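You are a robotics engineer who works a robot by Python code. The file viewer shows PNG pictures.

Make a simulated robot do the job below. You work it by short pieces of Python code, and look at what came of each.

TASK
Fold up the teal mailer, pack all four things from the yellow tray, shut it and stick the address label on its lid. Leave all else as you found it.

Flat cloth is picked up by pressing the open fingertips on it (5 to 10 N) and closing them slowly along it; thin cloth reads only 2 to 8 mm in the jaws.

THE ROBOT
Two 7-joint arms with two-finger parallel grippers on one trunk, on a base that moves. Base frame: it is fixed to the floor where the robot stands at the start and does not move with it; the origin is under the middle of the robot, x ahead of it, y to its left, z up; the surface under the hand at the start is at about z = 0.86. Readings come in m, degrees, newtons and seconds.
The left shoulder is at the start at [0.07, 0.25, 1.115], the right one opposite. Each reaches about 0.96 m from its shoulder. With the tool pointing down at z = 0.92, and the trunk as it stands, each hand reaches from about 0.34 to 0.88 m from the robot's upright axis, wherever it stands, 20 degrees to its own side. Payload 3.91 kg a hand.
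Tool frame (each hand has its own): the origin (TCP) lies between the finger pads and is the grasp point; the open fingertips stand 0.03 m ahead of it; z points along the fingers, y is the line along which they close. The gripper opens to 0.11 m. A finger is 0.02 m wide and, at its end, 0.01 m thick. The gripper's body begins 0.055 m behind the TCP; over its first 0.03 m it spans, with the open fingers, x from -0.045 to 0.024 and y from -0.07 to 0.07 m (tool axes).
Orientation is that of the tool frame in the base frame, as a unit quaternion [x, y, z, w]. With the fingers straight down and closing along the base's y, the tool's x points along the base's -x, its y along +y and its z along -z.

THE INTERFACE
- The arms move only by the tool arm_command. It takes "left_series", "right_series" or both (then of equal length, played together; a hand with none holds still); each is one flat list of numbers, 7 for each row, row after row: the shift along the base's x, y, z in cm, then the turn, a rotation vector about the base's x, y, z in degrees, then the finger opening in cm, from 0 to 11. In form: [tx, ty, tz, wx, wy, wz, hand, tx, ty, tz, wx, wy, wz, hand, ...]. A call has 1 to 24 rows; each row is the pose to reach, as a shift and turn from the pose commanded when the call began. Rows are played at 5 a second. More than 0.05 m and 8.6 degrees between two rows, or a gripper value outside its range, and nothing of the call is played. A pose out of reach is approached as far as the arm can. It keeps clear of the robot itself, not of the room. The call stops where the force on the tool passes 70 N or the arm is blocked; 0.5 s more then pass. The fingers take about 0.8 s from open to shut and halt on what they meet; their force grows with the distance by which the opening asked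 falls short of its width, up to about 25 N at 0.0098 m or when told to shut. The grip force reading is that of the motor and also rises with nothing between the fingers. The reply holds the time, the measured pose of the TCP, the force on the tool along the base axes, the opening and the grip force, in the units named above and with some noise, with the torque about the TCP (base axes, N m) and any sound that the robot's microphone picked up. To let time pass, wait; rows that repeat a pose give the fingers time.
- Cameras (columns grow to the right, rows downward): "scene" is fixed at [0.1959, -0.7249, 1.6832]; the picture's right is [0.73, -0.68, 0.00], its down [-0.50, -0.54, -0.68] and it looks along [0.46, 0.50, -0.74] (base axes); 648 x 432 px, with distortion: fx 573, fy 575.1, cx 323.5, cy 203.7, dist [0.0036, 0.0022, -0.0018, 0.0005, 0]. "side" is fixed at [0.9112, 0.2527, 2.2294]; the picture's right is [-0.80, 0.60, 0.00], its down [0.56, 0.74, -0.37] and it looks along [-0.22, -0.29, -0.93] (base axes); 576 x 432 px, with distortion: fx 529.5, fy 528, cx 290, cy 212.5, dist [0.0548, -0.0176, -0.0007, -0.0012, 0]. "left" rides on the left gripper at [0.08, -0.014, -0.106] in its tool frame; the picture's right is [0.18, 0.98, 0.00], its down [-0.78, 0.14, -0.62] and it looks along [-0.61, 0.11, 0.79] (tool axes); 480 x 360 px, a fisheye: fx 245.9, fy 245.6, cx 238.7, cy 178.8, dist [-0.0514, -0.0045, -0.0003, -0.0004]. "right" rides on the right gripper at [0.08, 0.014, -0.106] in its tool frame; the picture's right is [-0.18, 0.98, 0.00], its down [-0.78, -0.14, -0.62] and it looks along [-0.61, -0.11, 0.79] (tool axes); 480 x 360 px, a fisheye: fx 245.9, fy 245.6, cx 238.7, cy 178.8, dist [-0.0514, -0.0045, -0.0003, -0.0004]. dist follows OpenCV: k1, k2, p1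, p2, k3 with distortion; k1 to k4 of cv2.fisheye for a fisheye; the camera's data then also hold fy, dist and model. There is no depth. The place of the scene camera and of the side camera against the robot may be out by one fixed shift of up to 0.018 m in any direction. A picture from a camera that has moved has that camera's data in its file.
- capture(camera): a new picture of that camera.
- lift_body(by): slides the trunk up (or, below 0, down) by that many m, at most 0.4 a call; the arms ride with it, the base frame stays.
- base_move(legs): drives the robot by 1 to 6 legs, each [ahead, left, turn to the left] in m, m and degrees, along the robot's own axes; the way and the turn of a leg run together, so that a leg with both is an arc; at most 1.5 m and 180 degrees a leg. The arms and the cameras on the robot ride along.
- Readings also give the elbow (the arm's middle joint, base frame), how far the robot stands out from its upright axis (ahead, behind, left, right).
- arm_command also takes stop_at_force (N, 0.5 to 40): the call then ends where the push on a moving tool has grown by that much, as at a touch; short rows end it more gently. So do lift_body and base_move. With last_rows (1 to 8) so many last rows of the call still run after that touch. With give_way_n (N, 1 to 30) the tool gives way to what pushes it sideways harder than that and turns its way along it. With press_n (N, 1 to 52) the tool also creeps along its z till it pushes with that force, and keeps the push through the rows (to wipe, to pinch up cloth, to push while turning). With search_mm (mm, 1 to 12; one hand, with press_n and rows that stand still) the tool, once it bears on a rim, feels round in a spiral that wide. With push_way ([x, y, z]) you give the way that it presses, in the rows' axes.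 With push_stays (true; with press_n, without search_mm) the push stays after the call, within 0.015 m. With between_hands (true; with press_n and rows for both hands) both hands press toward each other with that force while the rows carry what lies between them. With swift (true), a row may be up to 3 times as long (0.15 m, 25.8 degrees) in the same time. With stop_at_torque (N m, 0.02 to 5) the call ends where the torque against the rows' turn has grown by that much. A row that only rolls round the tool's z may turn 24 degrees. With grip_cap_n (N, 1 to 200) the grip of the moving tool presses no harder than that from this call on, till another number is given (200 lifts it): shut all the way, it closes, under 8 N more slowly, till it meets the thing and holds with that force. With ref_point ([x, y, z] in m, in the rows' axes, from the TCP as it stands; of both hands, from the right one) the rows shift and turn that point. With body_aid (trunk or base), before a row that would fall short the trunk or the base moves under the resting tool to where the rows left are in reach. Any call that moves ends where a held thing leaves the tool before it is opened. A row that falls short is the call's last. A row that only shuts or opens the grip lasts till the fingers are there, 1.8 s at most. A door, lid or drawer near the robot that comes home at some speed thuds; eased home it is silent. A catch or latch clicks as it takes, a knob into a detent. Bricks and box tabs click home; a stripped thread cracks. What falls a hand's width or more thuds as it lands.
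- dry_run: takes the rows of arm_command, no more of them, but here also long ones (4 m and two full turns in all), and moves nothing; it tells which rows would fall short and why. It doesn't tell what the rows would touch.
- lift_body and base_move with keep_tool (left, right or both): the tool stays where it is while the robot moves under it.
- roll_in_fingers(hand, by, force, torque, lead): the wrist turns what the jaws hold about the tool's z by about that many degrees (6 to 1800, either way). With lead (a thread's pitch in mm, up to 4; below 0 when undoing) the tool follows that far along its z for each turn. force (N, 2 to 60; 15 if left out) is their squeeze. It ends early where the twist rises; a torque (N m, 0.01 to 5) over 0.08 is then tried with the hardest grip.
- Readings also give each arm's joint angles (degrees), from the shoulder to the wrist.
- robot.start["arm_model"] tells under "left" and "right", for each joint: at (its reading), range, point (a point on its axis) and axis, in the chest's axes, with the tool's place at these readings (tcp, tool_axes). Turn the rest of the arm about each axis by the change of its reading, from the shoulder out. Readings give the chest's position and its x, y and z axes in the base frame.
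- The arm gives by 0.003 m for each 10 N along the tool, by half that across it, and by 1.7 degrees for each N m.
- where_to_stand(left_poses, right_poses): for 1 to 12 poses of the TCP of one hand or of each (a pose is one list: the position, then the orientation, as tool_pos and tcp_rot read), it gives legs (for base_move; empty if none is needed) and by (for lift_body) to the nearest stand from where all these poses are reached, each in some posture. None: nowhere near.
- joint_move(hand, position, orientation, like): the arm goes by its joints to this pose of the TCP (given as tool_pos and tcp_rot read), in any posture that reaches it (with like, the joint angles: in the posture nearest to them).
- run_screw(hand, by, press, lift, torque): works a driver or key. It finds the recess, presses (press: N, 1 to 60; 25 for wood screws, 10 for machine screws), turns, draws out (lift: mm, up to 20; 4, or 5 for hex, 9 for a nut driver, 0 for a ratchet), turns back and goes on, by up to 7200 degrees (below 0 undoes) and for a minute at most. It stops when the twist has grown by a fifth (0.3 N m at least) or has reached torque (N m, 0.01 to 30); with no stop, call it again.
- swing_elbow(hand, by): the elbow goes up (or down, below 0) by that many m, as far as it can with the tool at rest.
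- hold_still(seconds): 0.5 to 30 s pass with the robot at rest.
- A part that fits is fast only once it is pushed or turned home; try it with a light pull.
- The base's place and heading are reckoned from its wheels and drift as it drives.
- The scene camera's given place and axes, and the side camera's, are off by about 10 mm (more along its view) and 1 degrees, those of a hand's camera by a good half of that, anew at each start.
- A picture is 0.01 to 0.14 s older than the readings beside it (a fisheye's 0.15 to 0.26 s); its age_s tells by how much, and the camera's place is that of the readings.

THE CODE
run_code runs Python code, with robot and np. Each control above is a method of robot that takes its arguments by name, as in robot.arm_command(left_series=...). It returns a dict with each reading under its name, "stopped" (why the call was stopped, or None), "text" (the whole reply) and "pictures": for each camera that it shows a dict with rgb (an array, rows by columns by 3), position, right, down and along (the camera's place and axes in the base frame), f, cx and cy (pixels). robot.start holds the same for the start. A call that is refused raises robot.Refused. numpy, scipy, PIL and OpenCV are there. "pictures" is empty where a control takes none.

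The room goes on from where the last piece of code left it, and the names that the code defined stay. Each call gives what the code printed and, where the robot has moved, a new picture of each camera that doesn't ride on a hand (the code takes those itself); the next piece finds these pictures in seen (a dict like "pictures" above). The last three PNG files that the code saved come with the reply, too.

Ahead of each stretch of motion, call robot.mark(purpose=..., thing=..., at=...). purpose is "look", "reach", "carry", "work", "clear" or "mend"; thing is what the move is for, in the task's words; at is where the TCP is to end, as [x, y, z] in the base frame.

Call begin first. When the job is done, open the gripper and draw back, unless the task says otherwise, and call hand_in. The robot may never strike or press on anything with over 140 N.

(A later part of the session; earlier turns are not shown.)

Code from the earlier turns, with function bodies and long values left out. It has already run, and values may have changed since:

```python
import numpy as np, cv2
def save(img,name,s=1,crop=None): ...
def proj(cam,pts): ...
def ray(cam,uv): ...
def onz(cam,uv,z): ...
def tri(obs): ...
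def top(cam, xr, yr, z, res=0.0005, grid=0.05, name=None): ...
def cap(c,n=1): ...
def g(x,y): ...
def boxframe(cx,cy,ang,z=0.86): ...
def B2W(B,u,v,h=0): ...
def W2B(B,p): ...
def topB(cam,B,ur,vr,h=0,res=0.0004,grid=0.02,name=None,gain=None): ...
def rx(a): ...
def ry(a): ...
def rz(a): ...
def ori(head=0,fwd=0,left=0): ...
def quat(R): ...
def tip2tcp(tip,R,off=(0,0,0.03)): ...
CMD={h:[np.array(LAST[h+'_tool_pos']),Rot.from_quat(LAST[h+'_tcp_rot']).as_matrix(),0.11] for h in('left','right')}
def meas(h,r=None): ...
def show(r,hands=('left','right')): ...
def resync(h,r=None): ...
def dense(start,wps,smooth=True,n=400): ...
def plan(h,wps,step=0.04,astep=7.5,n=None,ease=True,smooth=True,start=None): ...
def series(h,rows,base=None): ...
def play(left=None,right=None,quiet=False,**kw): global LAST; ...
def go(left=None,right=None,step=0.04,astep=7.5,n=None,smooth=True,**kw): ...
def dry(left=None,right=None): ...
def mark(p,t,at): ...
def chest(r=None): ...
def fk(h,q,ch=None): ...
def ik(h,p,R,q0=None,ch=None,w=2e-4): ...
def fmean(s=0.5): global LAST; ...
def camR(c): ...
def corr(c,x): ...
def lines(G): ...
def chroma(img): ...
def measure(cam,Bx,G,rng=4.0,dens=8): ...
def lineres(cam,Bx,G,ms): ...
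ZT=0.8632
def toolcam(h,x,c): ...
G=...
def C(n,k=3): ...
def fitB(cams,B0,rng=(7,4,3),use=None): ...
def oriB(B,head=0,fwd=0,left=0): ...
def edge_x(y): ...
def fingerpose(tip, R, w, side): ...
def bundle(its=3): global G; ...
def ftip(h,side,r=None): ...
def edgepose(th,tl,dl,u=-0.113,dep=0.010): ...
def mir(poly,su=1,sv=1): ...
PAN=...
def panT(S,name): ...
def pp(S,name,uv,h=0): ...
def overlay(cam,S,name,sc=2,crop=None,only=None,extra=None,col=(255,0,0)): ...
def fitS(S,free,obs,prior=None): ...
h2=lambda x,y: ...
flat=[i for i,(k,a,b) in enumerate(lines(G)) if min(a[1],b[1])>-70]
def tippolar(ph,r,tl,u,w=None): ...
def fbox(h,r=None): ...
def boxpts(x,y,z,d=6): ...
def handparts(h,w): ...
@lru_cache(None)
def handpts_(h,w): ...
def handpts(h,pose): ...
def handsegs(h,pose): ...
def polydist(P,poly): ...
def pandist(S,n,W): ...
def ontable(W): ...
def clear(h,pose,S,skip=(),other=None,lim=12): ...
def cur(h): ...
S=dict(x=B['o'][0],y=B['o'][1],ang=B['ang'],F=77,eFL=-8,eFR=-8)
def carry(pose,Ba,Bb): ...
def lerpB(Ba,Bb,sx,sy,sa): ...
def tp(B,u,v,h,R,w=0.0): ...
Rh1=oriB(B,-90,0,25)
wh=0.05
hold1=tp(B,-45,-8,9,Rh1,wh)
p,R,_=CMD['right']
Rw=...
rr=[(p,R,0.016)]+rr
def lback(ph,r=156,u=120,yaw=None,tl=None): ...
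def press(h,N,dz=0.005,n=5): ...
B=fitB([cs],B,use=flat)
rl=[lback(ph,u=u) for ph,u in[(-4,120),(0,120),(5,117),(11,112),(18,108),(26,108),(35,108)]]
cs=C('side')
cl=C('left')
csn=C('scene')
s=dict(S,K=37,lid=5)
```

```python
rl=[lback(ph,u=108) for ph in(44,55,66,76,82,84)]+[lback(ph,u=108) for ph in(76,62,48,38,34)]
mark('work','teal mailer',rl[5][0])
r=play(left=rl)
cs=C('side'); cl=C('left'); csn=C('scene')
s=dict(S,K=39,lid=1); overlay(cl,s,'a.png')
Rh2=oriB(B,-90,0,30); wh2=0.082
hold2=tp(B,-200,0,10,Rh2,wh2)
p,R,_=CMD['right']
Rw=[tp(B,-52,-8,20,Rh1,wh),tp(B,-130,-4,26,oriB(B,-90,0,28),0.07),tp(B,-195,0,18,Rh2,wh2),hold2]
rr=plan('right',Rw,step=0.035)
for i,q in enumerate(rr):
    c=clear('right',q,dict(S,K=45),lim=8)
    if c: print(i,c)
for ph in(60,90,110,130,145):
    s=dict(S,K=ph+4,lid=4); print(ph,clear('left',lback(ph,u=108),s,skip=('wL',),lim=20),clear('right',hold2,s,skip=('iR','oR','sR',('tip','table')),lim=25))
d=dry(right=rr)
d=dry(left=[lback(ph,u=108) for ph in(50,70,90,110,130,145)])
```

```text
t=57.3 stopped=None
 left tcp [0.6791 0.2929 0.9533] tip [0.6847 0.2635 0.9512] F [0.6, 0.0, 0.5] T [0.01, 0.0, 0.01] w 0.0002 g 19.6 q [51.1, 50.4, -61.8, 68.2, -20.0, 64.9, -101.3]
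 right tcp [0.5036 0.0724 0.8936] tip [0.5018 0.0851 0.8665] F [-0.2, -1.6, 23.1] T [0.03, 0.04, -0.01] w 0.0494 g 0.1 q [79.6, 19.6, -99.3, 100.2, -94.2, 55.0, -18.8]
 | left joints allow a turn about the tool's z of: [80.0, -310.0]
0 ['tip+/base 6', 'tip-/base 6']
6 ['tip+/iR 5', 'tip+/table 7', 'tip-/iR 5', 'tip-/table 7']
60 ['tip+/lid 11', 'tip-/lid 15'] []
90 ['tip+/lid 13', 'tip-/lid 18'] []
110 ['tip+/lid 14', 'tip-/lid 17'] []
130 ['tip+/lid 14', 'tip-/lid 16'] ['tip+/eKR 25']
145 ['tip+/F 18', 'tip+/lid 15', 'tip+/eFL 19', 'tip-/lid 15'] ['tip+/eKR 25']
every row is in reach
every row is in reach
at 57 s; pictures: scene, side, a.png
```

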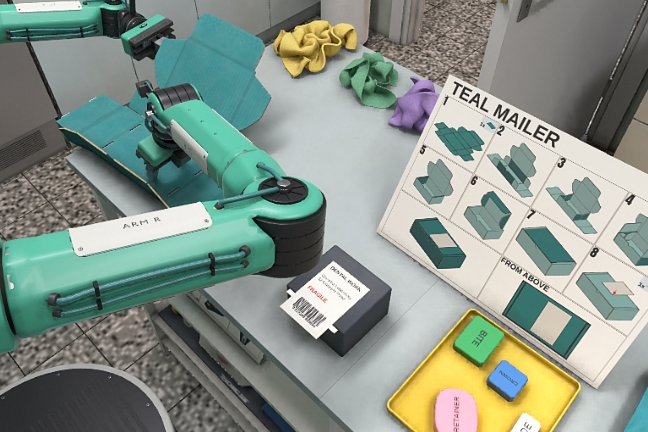

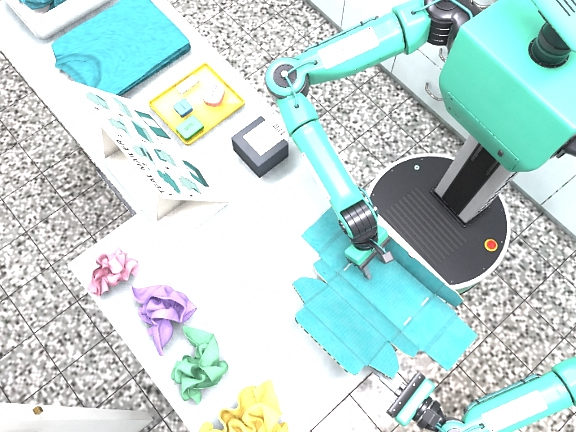

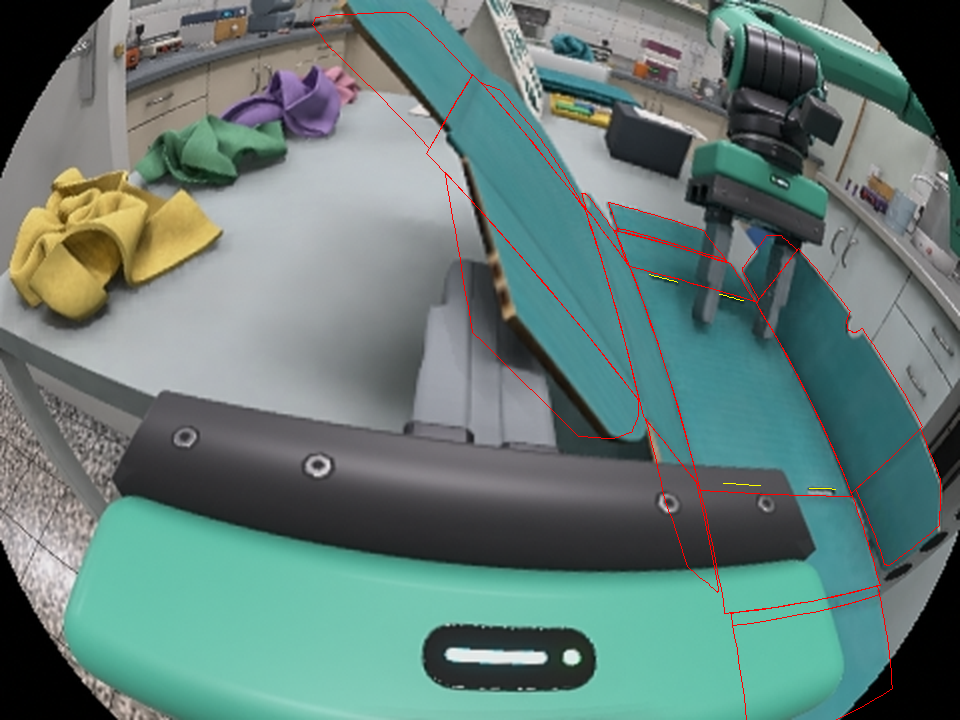

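```python
mark('reach','teal mailer',hold2[0])
r=play(right=rr,quiet=True)
mark('work','teal mailer',hold2[0]-[0,0,0.005])
r=press('right',26)
cs=C('side'); cl=C('left'); csn=C('scene')
baseuse=[i for i,(k,a,b) in enumerate(lines(G)) if max(abs(a[1]),abs(b[1]))<60]
B=fitB([cs,csn],B,rng=(4,3),use=baseuse+[1]); S.update(x=B['o'][0],y=B['o'][1],ang=B['ang'])
overlay(cs,dict(S,K=43),'a.png',4,(220,180,480,410))
```

```text
t=60.7 stopped=None
 left tcp [0.6776 0.2934 0.9532] tip [0.6833 0.264  0.9511] F [-0.8, 0.2, -0.1] T [0.0, 0.01, -0.01] w 0.0002 g 19.6 q [51.8, 50.7, -63.1, 68.3, -19.0, 64.7, -101.9]
 right tcp [ 0.5359 -0.0832  0.8931] tip [ 0.5338 -0.0683  0.8671] F [-1.2, -2.1, 26.0] T [0.1, -0.01, 0.05] w 0.0811 g 0.0 q [77.2, 40.9, -96.4, 103.9, -83.4, 53.9, -41.6]
 | right joints allow a turn about the tool's z of: [250.0, -130.0]
fit [ 0.5022  0.126  10.0088] [18, 19] 0.3
at 61 s; pictures: scene, side, a.png
```

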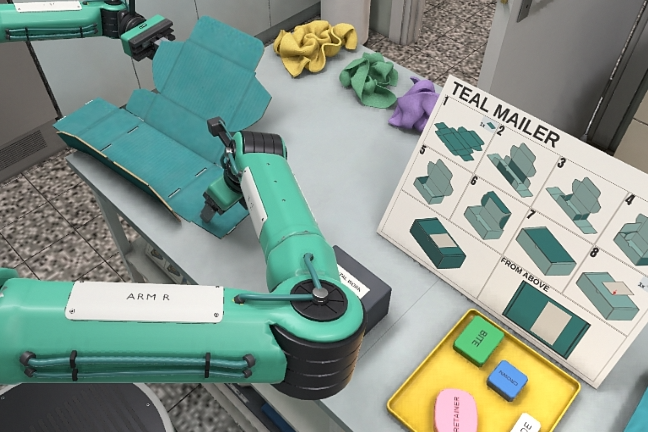

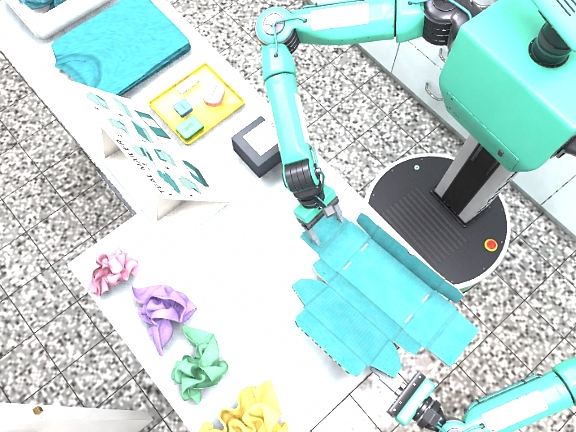

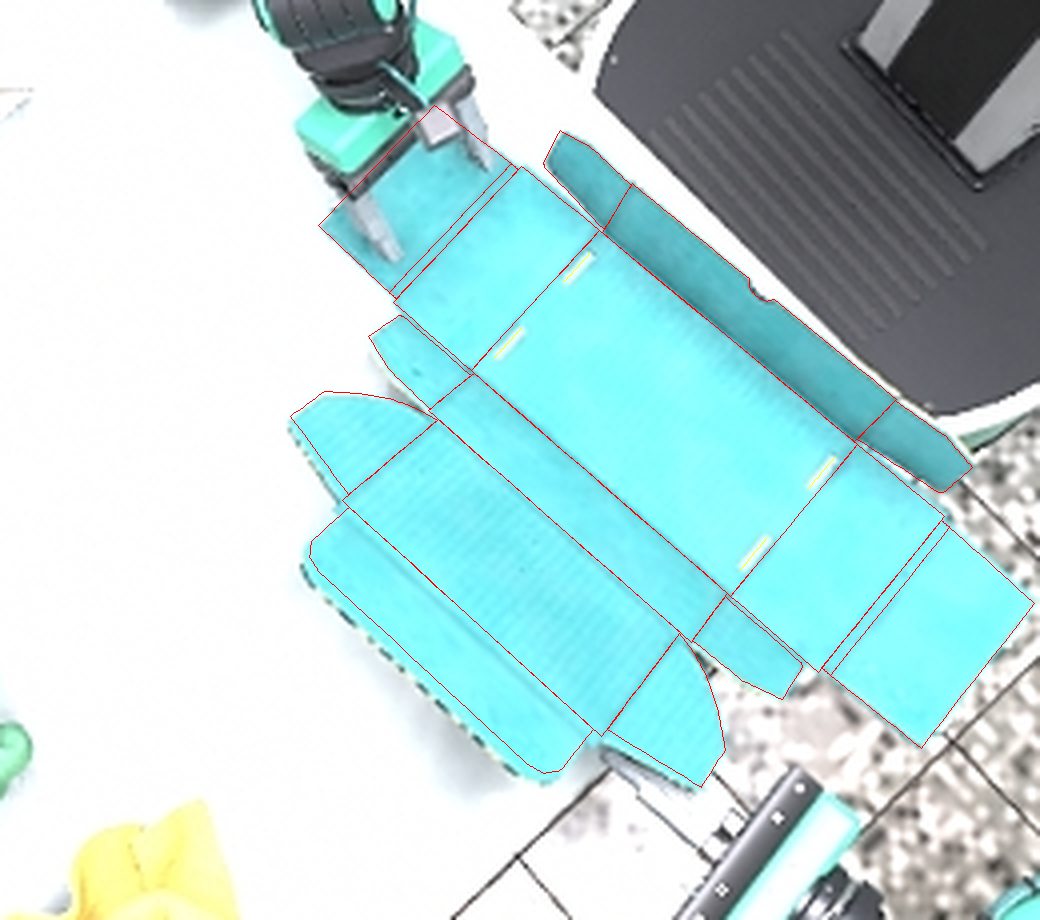

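```python
resync('left')
rl=[lback(ph,u=106) for ph in(42,54,66,78,90,102,114,125,134,141,145)]
mark('work','teal mailer',rl[-1][0])
r=play(left=rl+[rl[-1]]*2)
cs=C('side'); cl=C('left'); csn=C('scene'); cr=C('right')
s=dict(S,K=147,lid=8); overlay(cl,s,'a.png'); overlay(csn,s,'b.png',4,(20,20,300,270)); overlay(cr,s,'c.png')
```

```text
t=63.4 stopped=None
 left tcp [0.4188 0.248  0.9611] tip [0.4223 0.2193 0.9532] F [2.6, 0.1, 0.4] T [-0.04, -0.03, 0.07] w 0.0002 g 19.5 q [36.5, 80.8, -65.9, 119.8, -21.4, 40.0, -104.4]
 right tcp [ 0.5359 -0.0828  0.8931] tip [ 0.5337 -0.068   0.8671] F [-0.2, -1.6, 24.9] T [0.08, 0.14, 0.29] w 0.0811 g 0.1 q [77.2, 40.8, -96.3, 103.6, -83.1, 54.1, -42.2]
 | left joints allow a turn about the tool's z of: [70.0, -290.0]
at 64 s; pictures: scene, side, a.png, b.png, c.png
```

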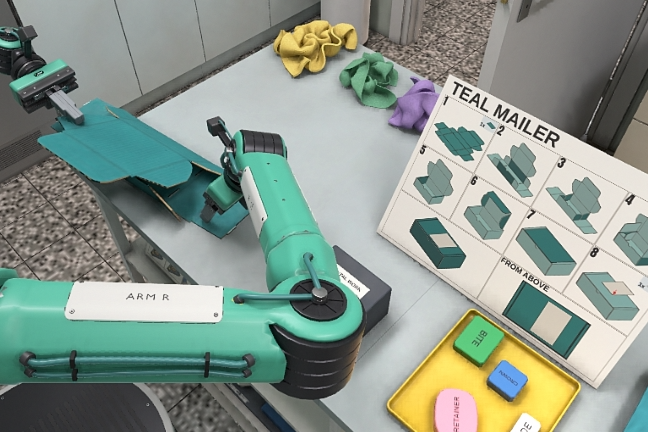

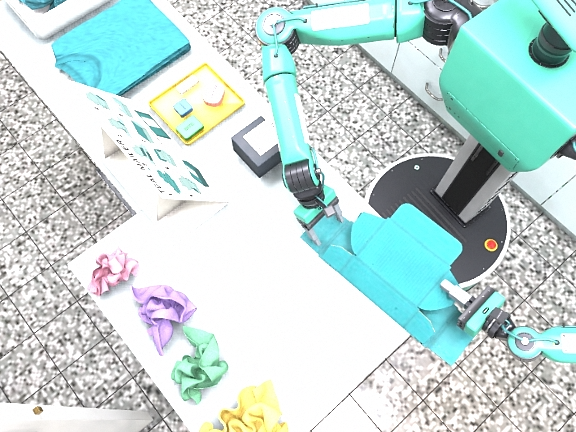

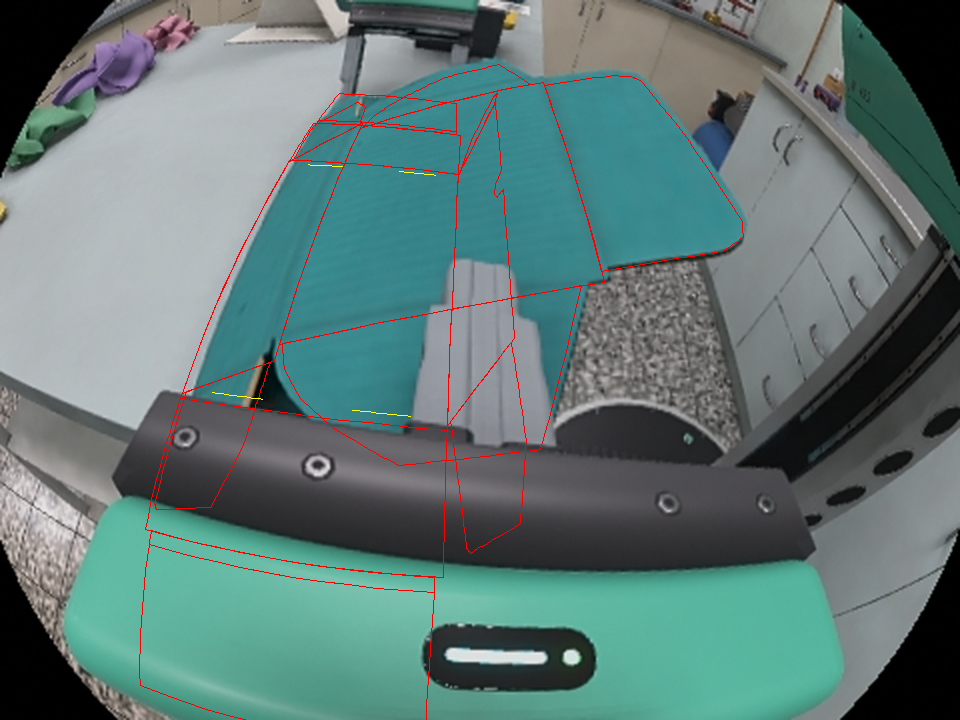

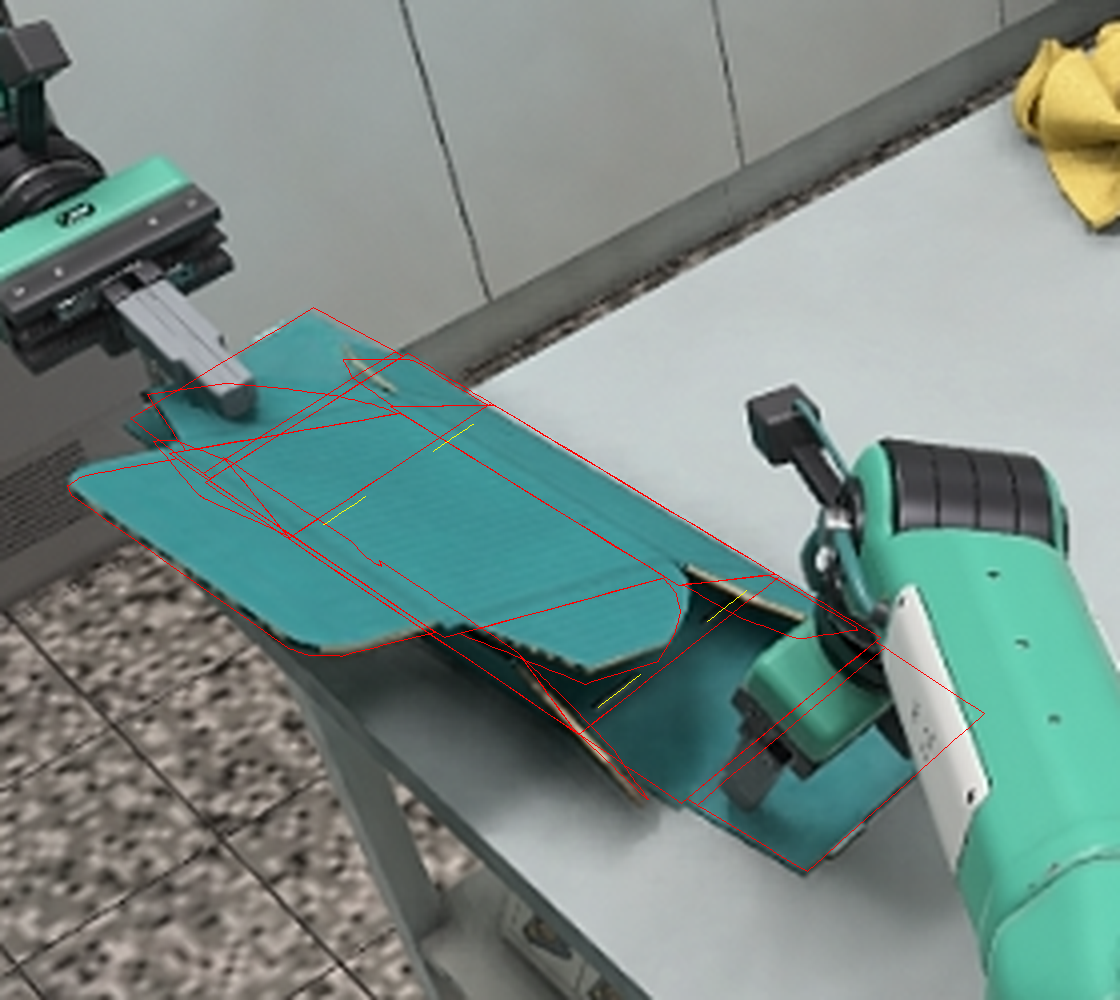

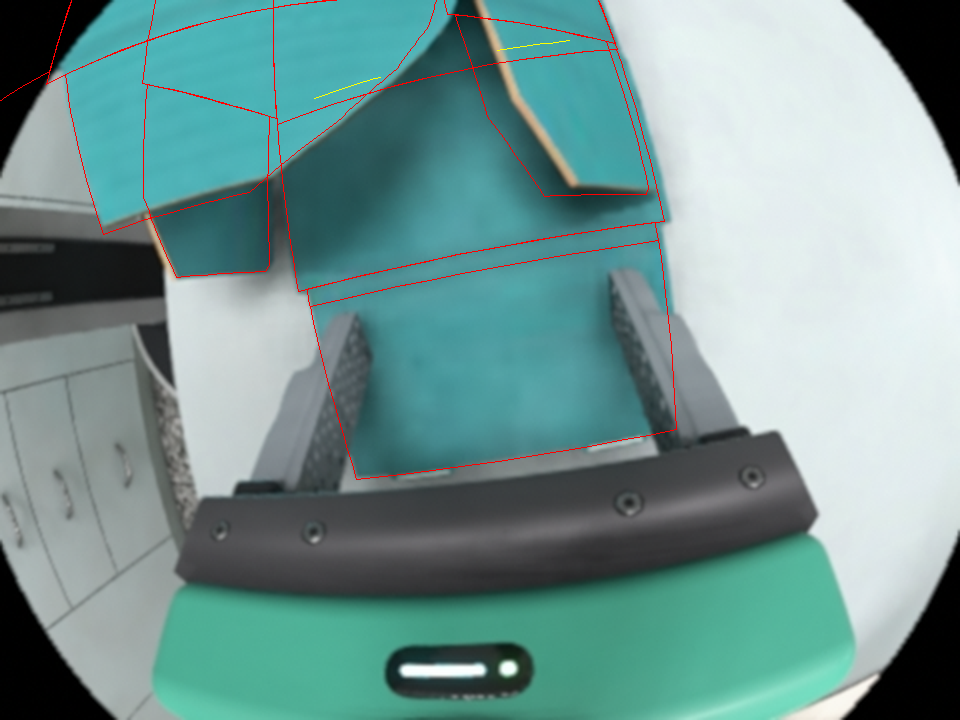

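```python
q4=lambda x,y,ox,oy,s=4:(ox+(x+.5)/s-.5,oy+(y+.5)/s-.5)
s=fitS(dict(S,K=138,lid=18),['K','lid','eKR'],[(csn,'K',(-105,134.6),q4(686,566,20,20)),(csn,'lid',(-96.6,263.2),q4(438,630,20,20)),(csn,'wR',(-155,236),q4(590,672,20,20)),(cl,'lid',(96.6,263.2),h2(607,280)),(cl,'K',(105,134.6),h2(266,354)),(cr,'eKR',(-166.6,116),h2(574,186)),(cr,'wR',(-155,236),h2(106,228))])
def lwall(ph,r,u,tl=70,yaw=-3): return lback(ph,r=r,u=u,yaw=yaw,tl=tl)
path=[lwall(138,135,102),lwall(128,105,98),lwall(120,75,95),lwall(119,57,95),lwall(126,55,95),lwall(131,55,95)]
for q in path: print(clear('left',q,s,lim=10))
print(clear('left',path[-1],dict(s,K=149,lid=5),lim=10))
d=dry(left=path)
```

```text
{'K': 141.9, 'lid': 15.0, 'eKR': -7.3} res [1.  1.9 2.2 1.  0.4 1.6 2.9 0.3 0.7 0.8 0.6 1.5 1.5 1.5]
[]
[]
[]
['tip+/K 7', 'tip+/eKL 8', 'fin+/eKL 9']
['tip+/K 0', 'tip+/eKL 1', 'fin+/eKL 2', 'tip-/K 6', 'tip-/eKL 7']
['tip+/K 0', 'tip+/lid 7', 'tip+/eKL 0', 'tip+/wL 9', 'fin+/eKL 1', 'fin+/wL 10', 'tip-/K 1', 'tip-/eKL 3', 'fin-/eKL 8']
['tip+/K 2', 'tip+/eKL 4', 'fin+/eKL 5', 'tip-/K 7', 'tip-/eKL 9']
every row is in reach
at 64 s; pictures: scene, side
```

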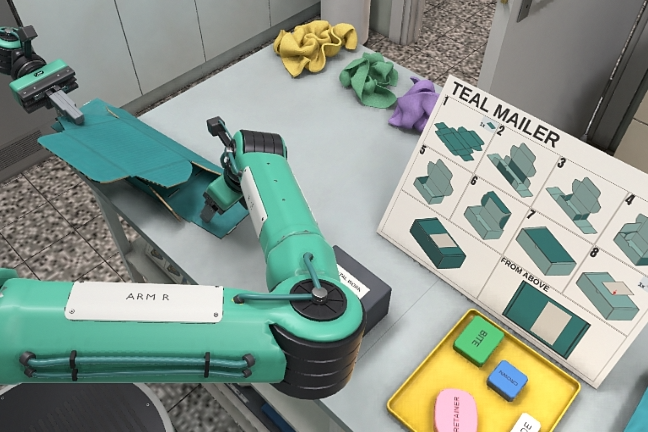

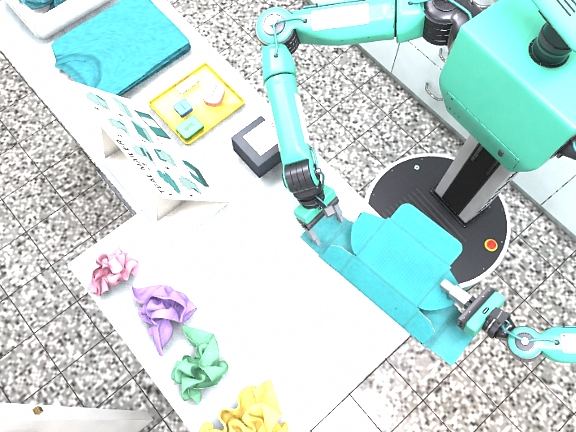

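```python
rl=[lback(ph,u=u,r=r_) for ph,u,r_ in[(139,106,156),(126,107,155),(112,108,153),(98,110,150),(85,113,146),(73,117,140),(62,124,132),(53,134,122)]]
mark('clear','teal mailer',rl[-1][0])
r=play(left=rl)
cs=C('side'); cl=C('left'); csn=C('scene'); cr=C('right')
B=fitB([cs,csn],B,rng=(4,3),use=baseuse); S.update(x=B['o'][0],y=B['o'][1],ang=B['ang'],K=68,lid=5,eKL=-4,eKR=-4)
overlay(cl,S,'a.png'); overlay(csn,S,'b.png',4,(20,0,300,250)); overlay(cr,S,'c.png')
```

```text
t=65.6 stopped=None
 left tcp [0.6098 0.3111 0.9609] tip [0.6153 0.2817 0.9589] F [1.0, -0.3, 0.6] T [0.02, -0.03, 0.0] w 0.0002 g 19.7 q [45.9, 60.9, -61.8, 82.0, -15.3, 61.1, -104.0]
 right tcp [ 0.5359 -0.0828  0.8931] tip [ 0.5337 -0.068   0.8671] F [-0.3, -1.6, 24.0] T [0.09, 0.13, 0.26] w 0.0811 g 0.1 q [77.2, 40.8, -96.4, 103.8, -83.1, 54.1, -42.1]
 | left joints allow a turn about the tool's z of: [90.0, -310.0]
numpy/_core/fromnumeric.py:3860: RuntimeWarning: Mean of empty slice.
  return _methods._mean(a, axis=axis, dtype=dtype,
numpy/_core/_methods.py:144: RuntimeWarning: invalid value encountered in scalar divide
  ret = ret.dtype.type(ret / rcount)
fit [ 0.6832  0.1599 10.4487] [0, 0] nan
at 66 s; pictures: scene, side, a.png, b.png, c.png
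```

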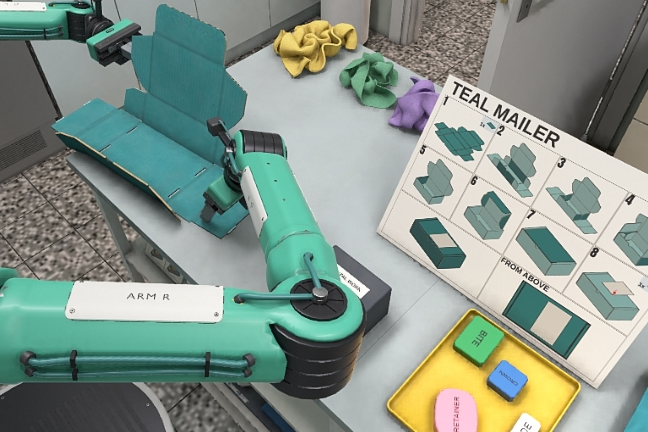

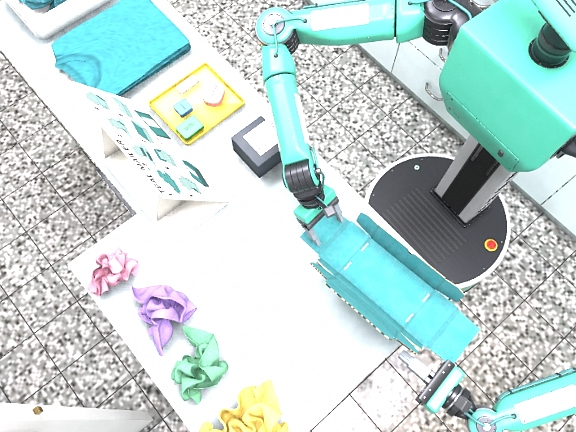

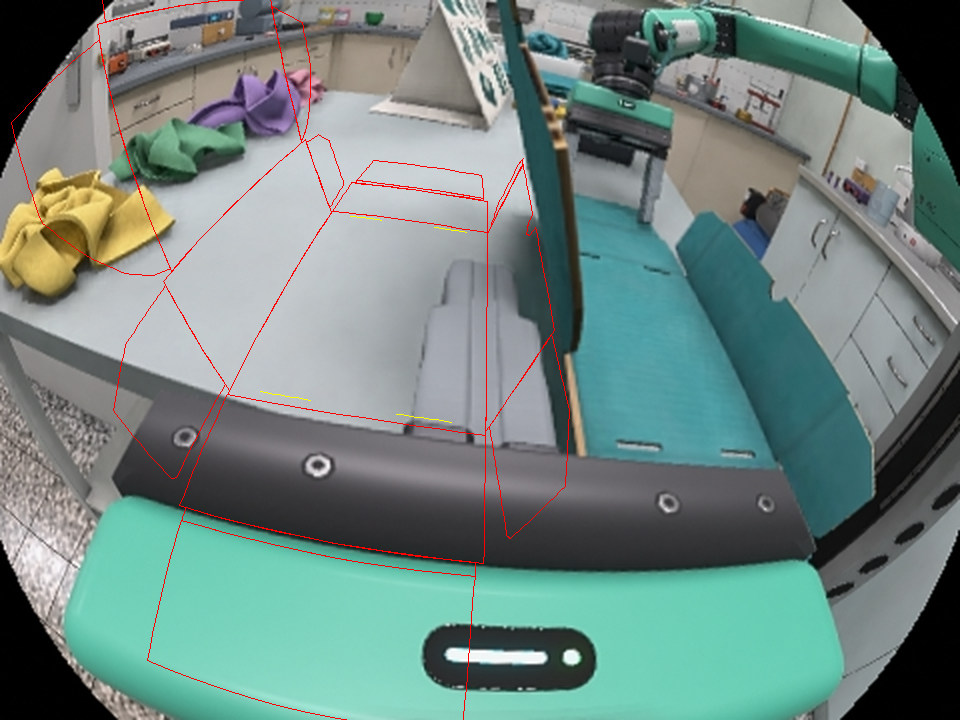

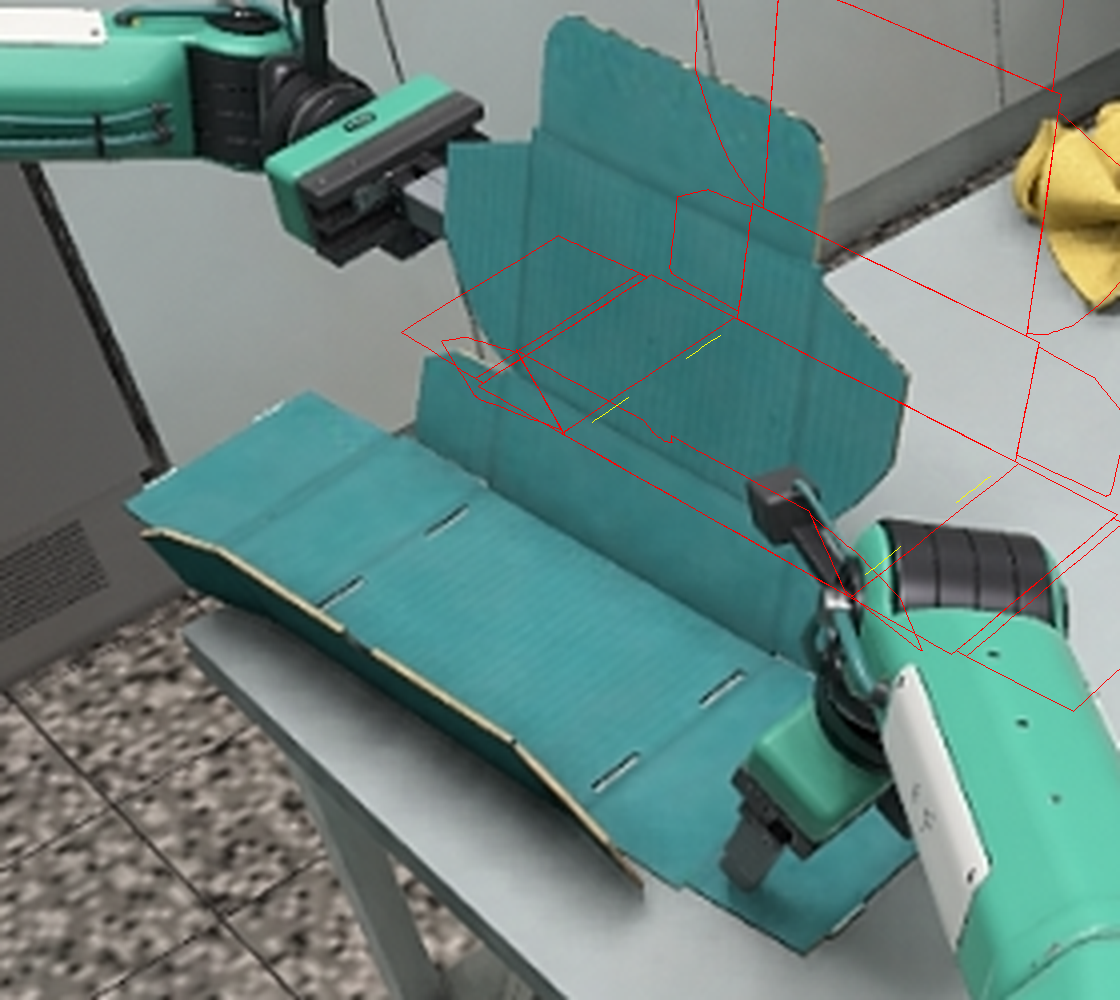

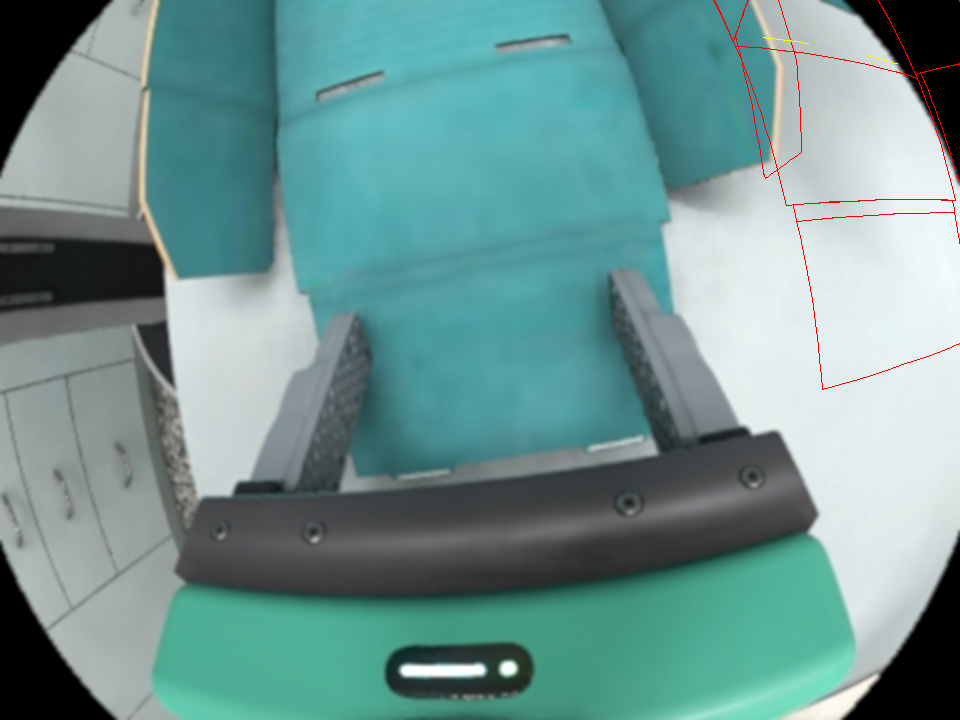

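```python
S.update(x=0.5022,y=0.126,ang=10.0)
sq=lambda x,y:q4(x,y,20,0)
obs=[(csn,'base',(101.9,-49),sq(322,606)),(csn,'base',(101.9,-22),sq(362,578)),(csn,'base',(101.9,22),sq(427,535)),(csn,'base',(101.9,49),sq(467,508)),
(csn,'base',(-101.9,-49),sq(595,789)),(csn,'base',(-101.9,-22),sq(638,757)),(csn,'base',(-101.9,22),sq(701,705)),(csn,'base',(-101.9,49),sq(744,676)),
(csn,'iL',(249,59.5),sq(310,392)),(csn,'iL',(249,-59.5),sq(126,503)),(csn,'iR',(-249,-59.5),sq(806,950)),
(csn,'eKL',(166.6,116),sq(426,357)),(csn,'wL',(155,236),sq(448,145)),(csn,'wR',(-155,236),sq(906,376)),(csn,'lid',(96.6,263.2),sq(533,128)),(csn,'lid',(-96.6,263.2),sq(820,268)),
(cl,'K',(105,134.6),h2(574,353)),(cl,'eFL',(166.6,-116),h2(872,497)),(cl,'F',(10,-134.2),h2(786,300)),(cr,'eFR',(-166.6,-116),h2(178,277)),(cr,'eKR',(-166.6,116),h2(770,160)),(cr,'eKR',(-142,129),h2(776,68))]
S=fitS(S,['x','y','ang','K','lid','F','eKL','eKR','eFL','eFR','wL'],obs)
def BofS(S): return boxframe(S['x'],S['y'],S['ang'],ZT)
B=BofS(S)
overlay(cl,S,'a.png'); overlay(csn,S,'b.png',4,(20,0,300,250)); overlay(cr,S,'c.png')
```

```text
{'x': 0.4997, 'y': 0.1259, 'ang': 10.2, 'K': 64.7, 'lid': 4.0, 'F': 69.8, 'eKL': -1.1, 'eKR': -4.9, 'eFL': -2.1, 'eFR': 0.8, 'wL': 2.8} res [0.9 0.4 0.2 0.2 0.5 0.4 0.5 0.4 0.1 0.2 0.3 0.1 0.6 0.2 0.3 0.8 0.4 0.5
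 0.2 0.4 0.5 0.9 0.  0.5 0.1 0.9 0.2 0.5 0.2 0.3 0.1 0.4 0.8 5.6 0.8 2.1
 3.2 1.2 0.3 0.5 0.6 0.2 1.  0.5]
at 66 s; pictures: a.png, b.png, c.png
```

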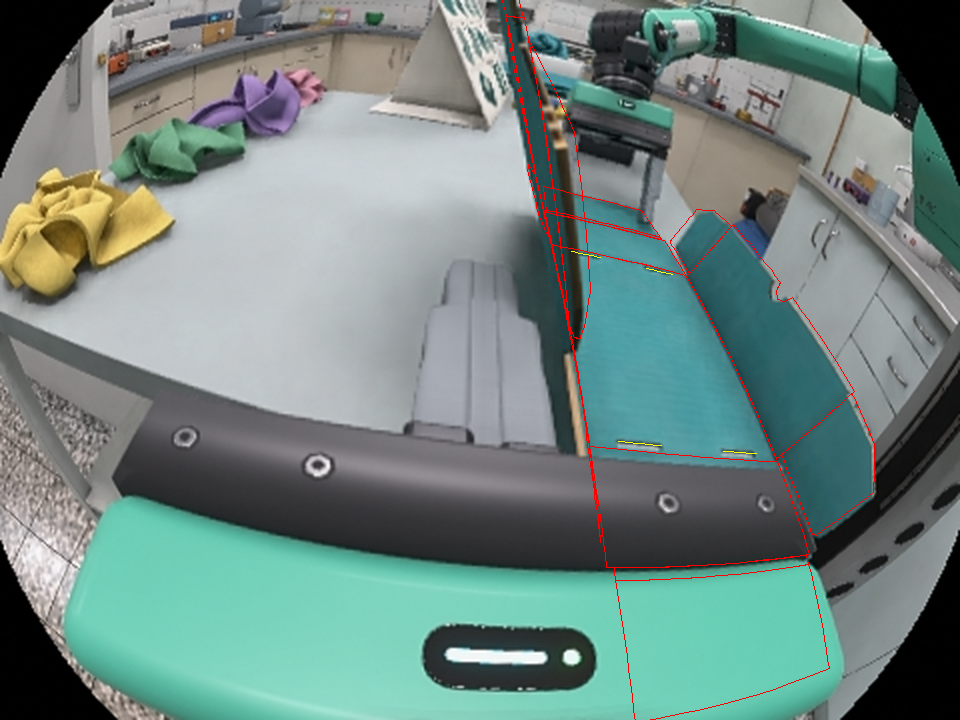

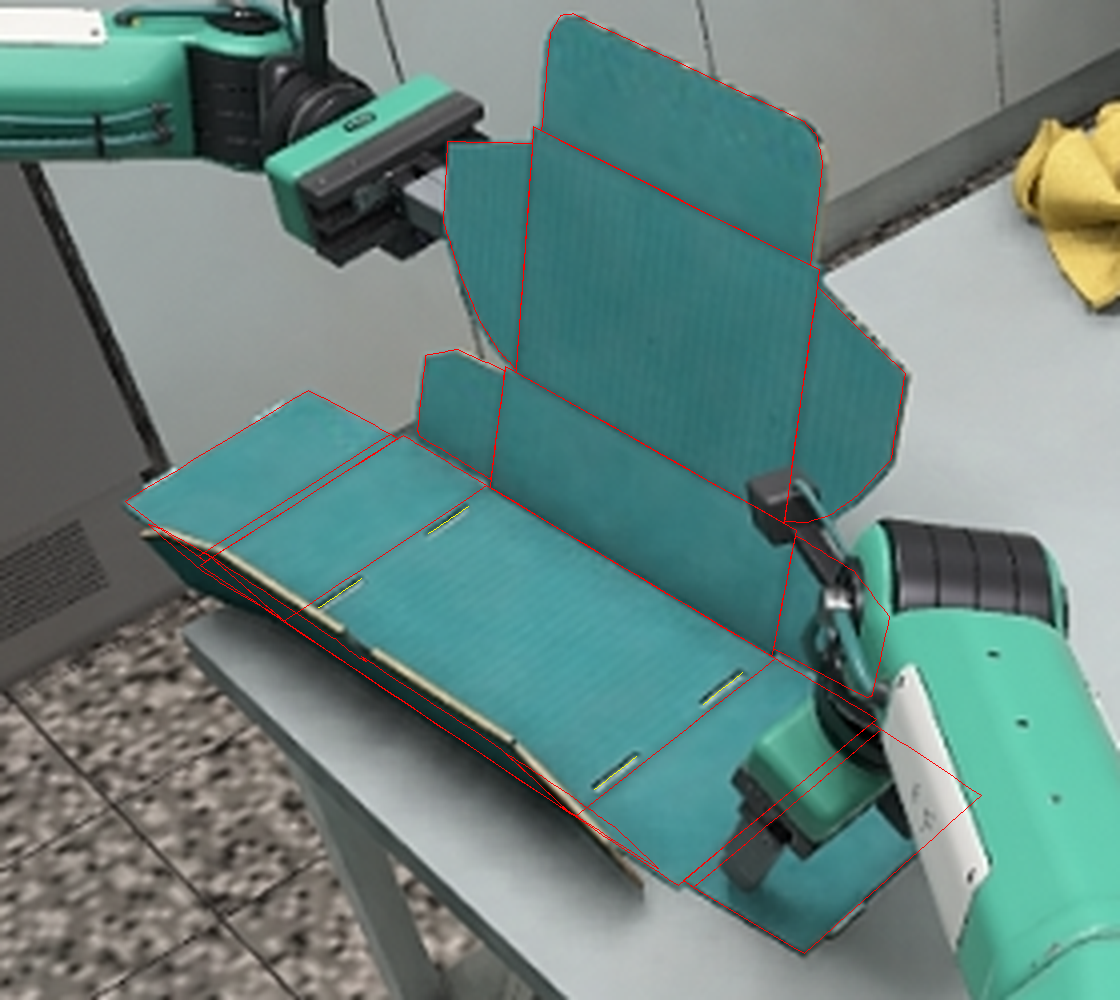

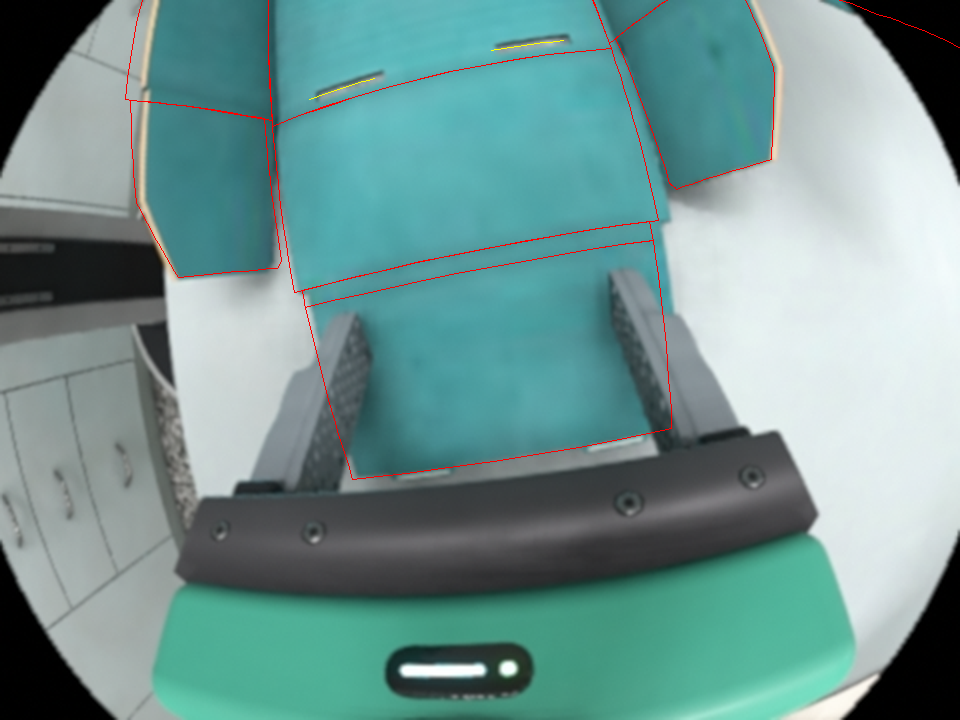

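```python
S.update(F=75.5,eFL=-7,eFR=-7,eKL=-4,eKR=-4)
CT=2.7
def pandist(S,n,W):
    T=panT(S,n); q=(W-T[:3,3])@T[:3,:3]*1000
    return np.hypot(polydist(q[:,[1,0]],PAN[n][3]),np.maximum(np.abs(q[:,2]+CT/2)-CT/2,0))
def touch(h,S,n,uv,R,w=0.0,gap=0,off=(0,0,0.03),parts=None):
    """pose whose fingers just touch the outer face of panel n near flat point uv"""
    T=panT(S,n); nrm=T[:3,2]
    pose=[tip2tcp(pp(S,n,uv,h=-14)[0],R,off),R,w]
    W=np.vstack([v for k,v in handpts(h,pose).items() if (k[:3] in('tip','fin') if parts is None else k in parts)])
    q=(W-T[:3,3])@T[:3,:3]*1000; m=polydist(q[:,[1,0]],PAN[n][3])<0.5
    top_=q[m,2].max() if m.any() else -4
    pose[0]=pose[0]+nrm*(-CT-gap-top_)/1000
    return tuple(pose)
def bt(pose,B_=None): return (W2B(B_ or B,pose[0]+pose[1][:,2]*0.03)*1000).round(0)
def sched(a,tab): 
    tab=np.array(tab,float); return [np.interp(a,tab[:,0],tab[:,i]) for i in range(1,tab.shape[1])]
tabK=[(0,88,-3,-60),(45,84,2,-54),(90,76,10,-45),(145,66,16,-33)]
hold1=tp(B,-45,-6,9,oriB(B,-90,0,25),0.05)
def earK(a,gap=0,K=None):
    s=dict(S,eKL=a,K=K or np.interp(a,[-4,20,70,100,145],[65,76,70,65,60]))
    return touch('left',s,'eKL',(105+47,66.1+21),oriB(B,*sched(a,tabK)),gap=gap),s
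for a in(-4,20,45,70,90,110,130,145):
    q,s=earK(a); print(a,bt(q),clear('left',q,s,skip=(('tip','eKL'),('fin','eKL')),other=hold1))
tabF=[(0,45,8,-25),(90,38,0,-25),(145,35,-6,-22)]
def earF(a,gap=0):
    s=dict(S,eKL=70,eFL=a,F=np.interp(a,[-7,20,70,100,145],[75.5,86,81,75,70]))
    return touch('left',s,'eFL',(105+47,-66.1-18),oriB(B,*sched(a,tabF)),gap=gap),s
for a in(-7,20,45,70,90,110,130,145):
    q,s=earF(a); print(a,bt(q),clear('left',q,s,skip=(('tip','eFL'),('fin','eFL')),other=hold1))
```

```text
-4 [150. 102.   6.] []
20 [155.  70.  21.] ['tip+/oL 12']
45 [149.  51.  27.] []
70 [133.  36.  33.] []
90 [116.  31.  38.] []
110 [100.  32.  40.] []
130 [83. 39. 39.] []
145 [71. 47. 35.] []
-7 [ 148. -102.    9.] []
20 [155. -68.  18.] []
45 [148. -45.  21.] []
70 [135. -30.  24.] []
90 [120. -24.  28.] []
110 [103. -24.  31.] []
130 [ 84. -30.  31.] []
145 [ 73. -38.  29.] []
at 66 s; pictures: none, as the robot has not moved
```

```python
resync('left')
q0,_=earK(-4,gap=7,K=65)
q0=(q0[0]+[0,0,0.005],q0[1],0.0)
Lw=[tp(B,150,128,55,oriB(B,89,-4,-73)),q0]
Rw=[tp(B,-195,0,22,Rh2,0.075),tp(B,-125,-3,28,oriB(B,-90,0,27),0.06),tp(B,-50,-6,19,hold1[1],0.05),hold1]
n=max(len(plan('left',Lw,step=0.03)),len(plan('right',Rw,step=0.035)))
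rl=plan('left',Lw,n=n,step=0.03); rr=plan('right',Rw,n=n,step=0.035)
for i,(a,b) in enumerate(zip(rl,rr)):
    c=clear('left',a,S,lim=6)+clear('right',b,S,lim=5)
    if c: print(i,c)
d=dry(left=rl,right=rr)
if 'every row' in d['text']:
    mark('reach','teal mailer',q0[0])
    r=play(left=rl,right=rr,quiet=True)
    mark('work','teal mailer',hold1[0]-[0,0,0.005])
    r=press('right',26)
    cl=C('left'); csn=C('scene'); cs=C('side'); overlay(cl,S,'a.png'); overlay(cs,S,'b.png',4,(220,180,480,410))
```

```text
5 ['fin+/eKL 5']
6 ['fin+/eKL 4', 'tip+/base 5', 'tip-/base 5']
every row is in reach
t=68.5 stopped=None
 left tcp [0.5767 0.3198 0.8872] tip [0.5801 0.294  0.8722] F [0.0, -0.2, -0.4] T [0.01, 0.01, 0.01] w 0.0002 g 19.4 q [52.0, 64.4, -72.6, 87.6, -40.0, 54.9, -90.6]
 right tcp [0.5057 0.0699 0.8935] tip [0.5034 0.0823 0.8663] F [-2.5, -1.9, 26.3] T [0.04, 0.08, -0.02] w 0.0501 g 0.0 q [79.1, 19.8, -98.8, 99.5, -93.1, 56.0, -22.3]
 | right joints allow a turn about the tool's z of: [190.0, -150.0]
at 69 s; pictures: scene, side, a.png, b.png
```

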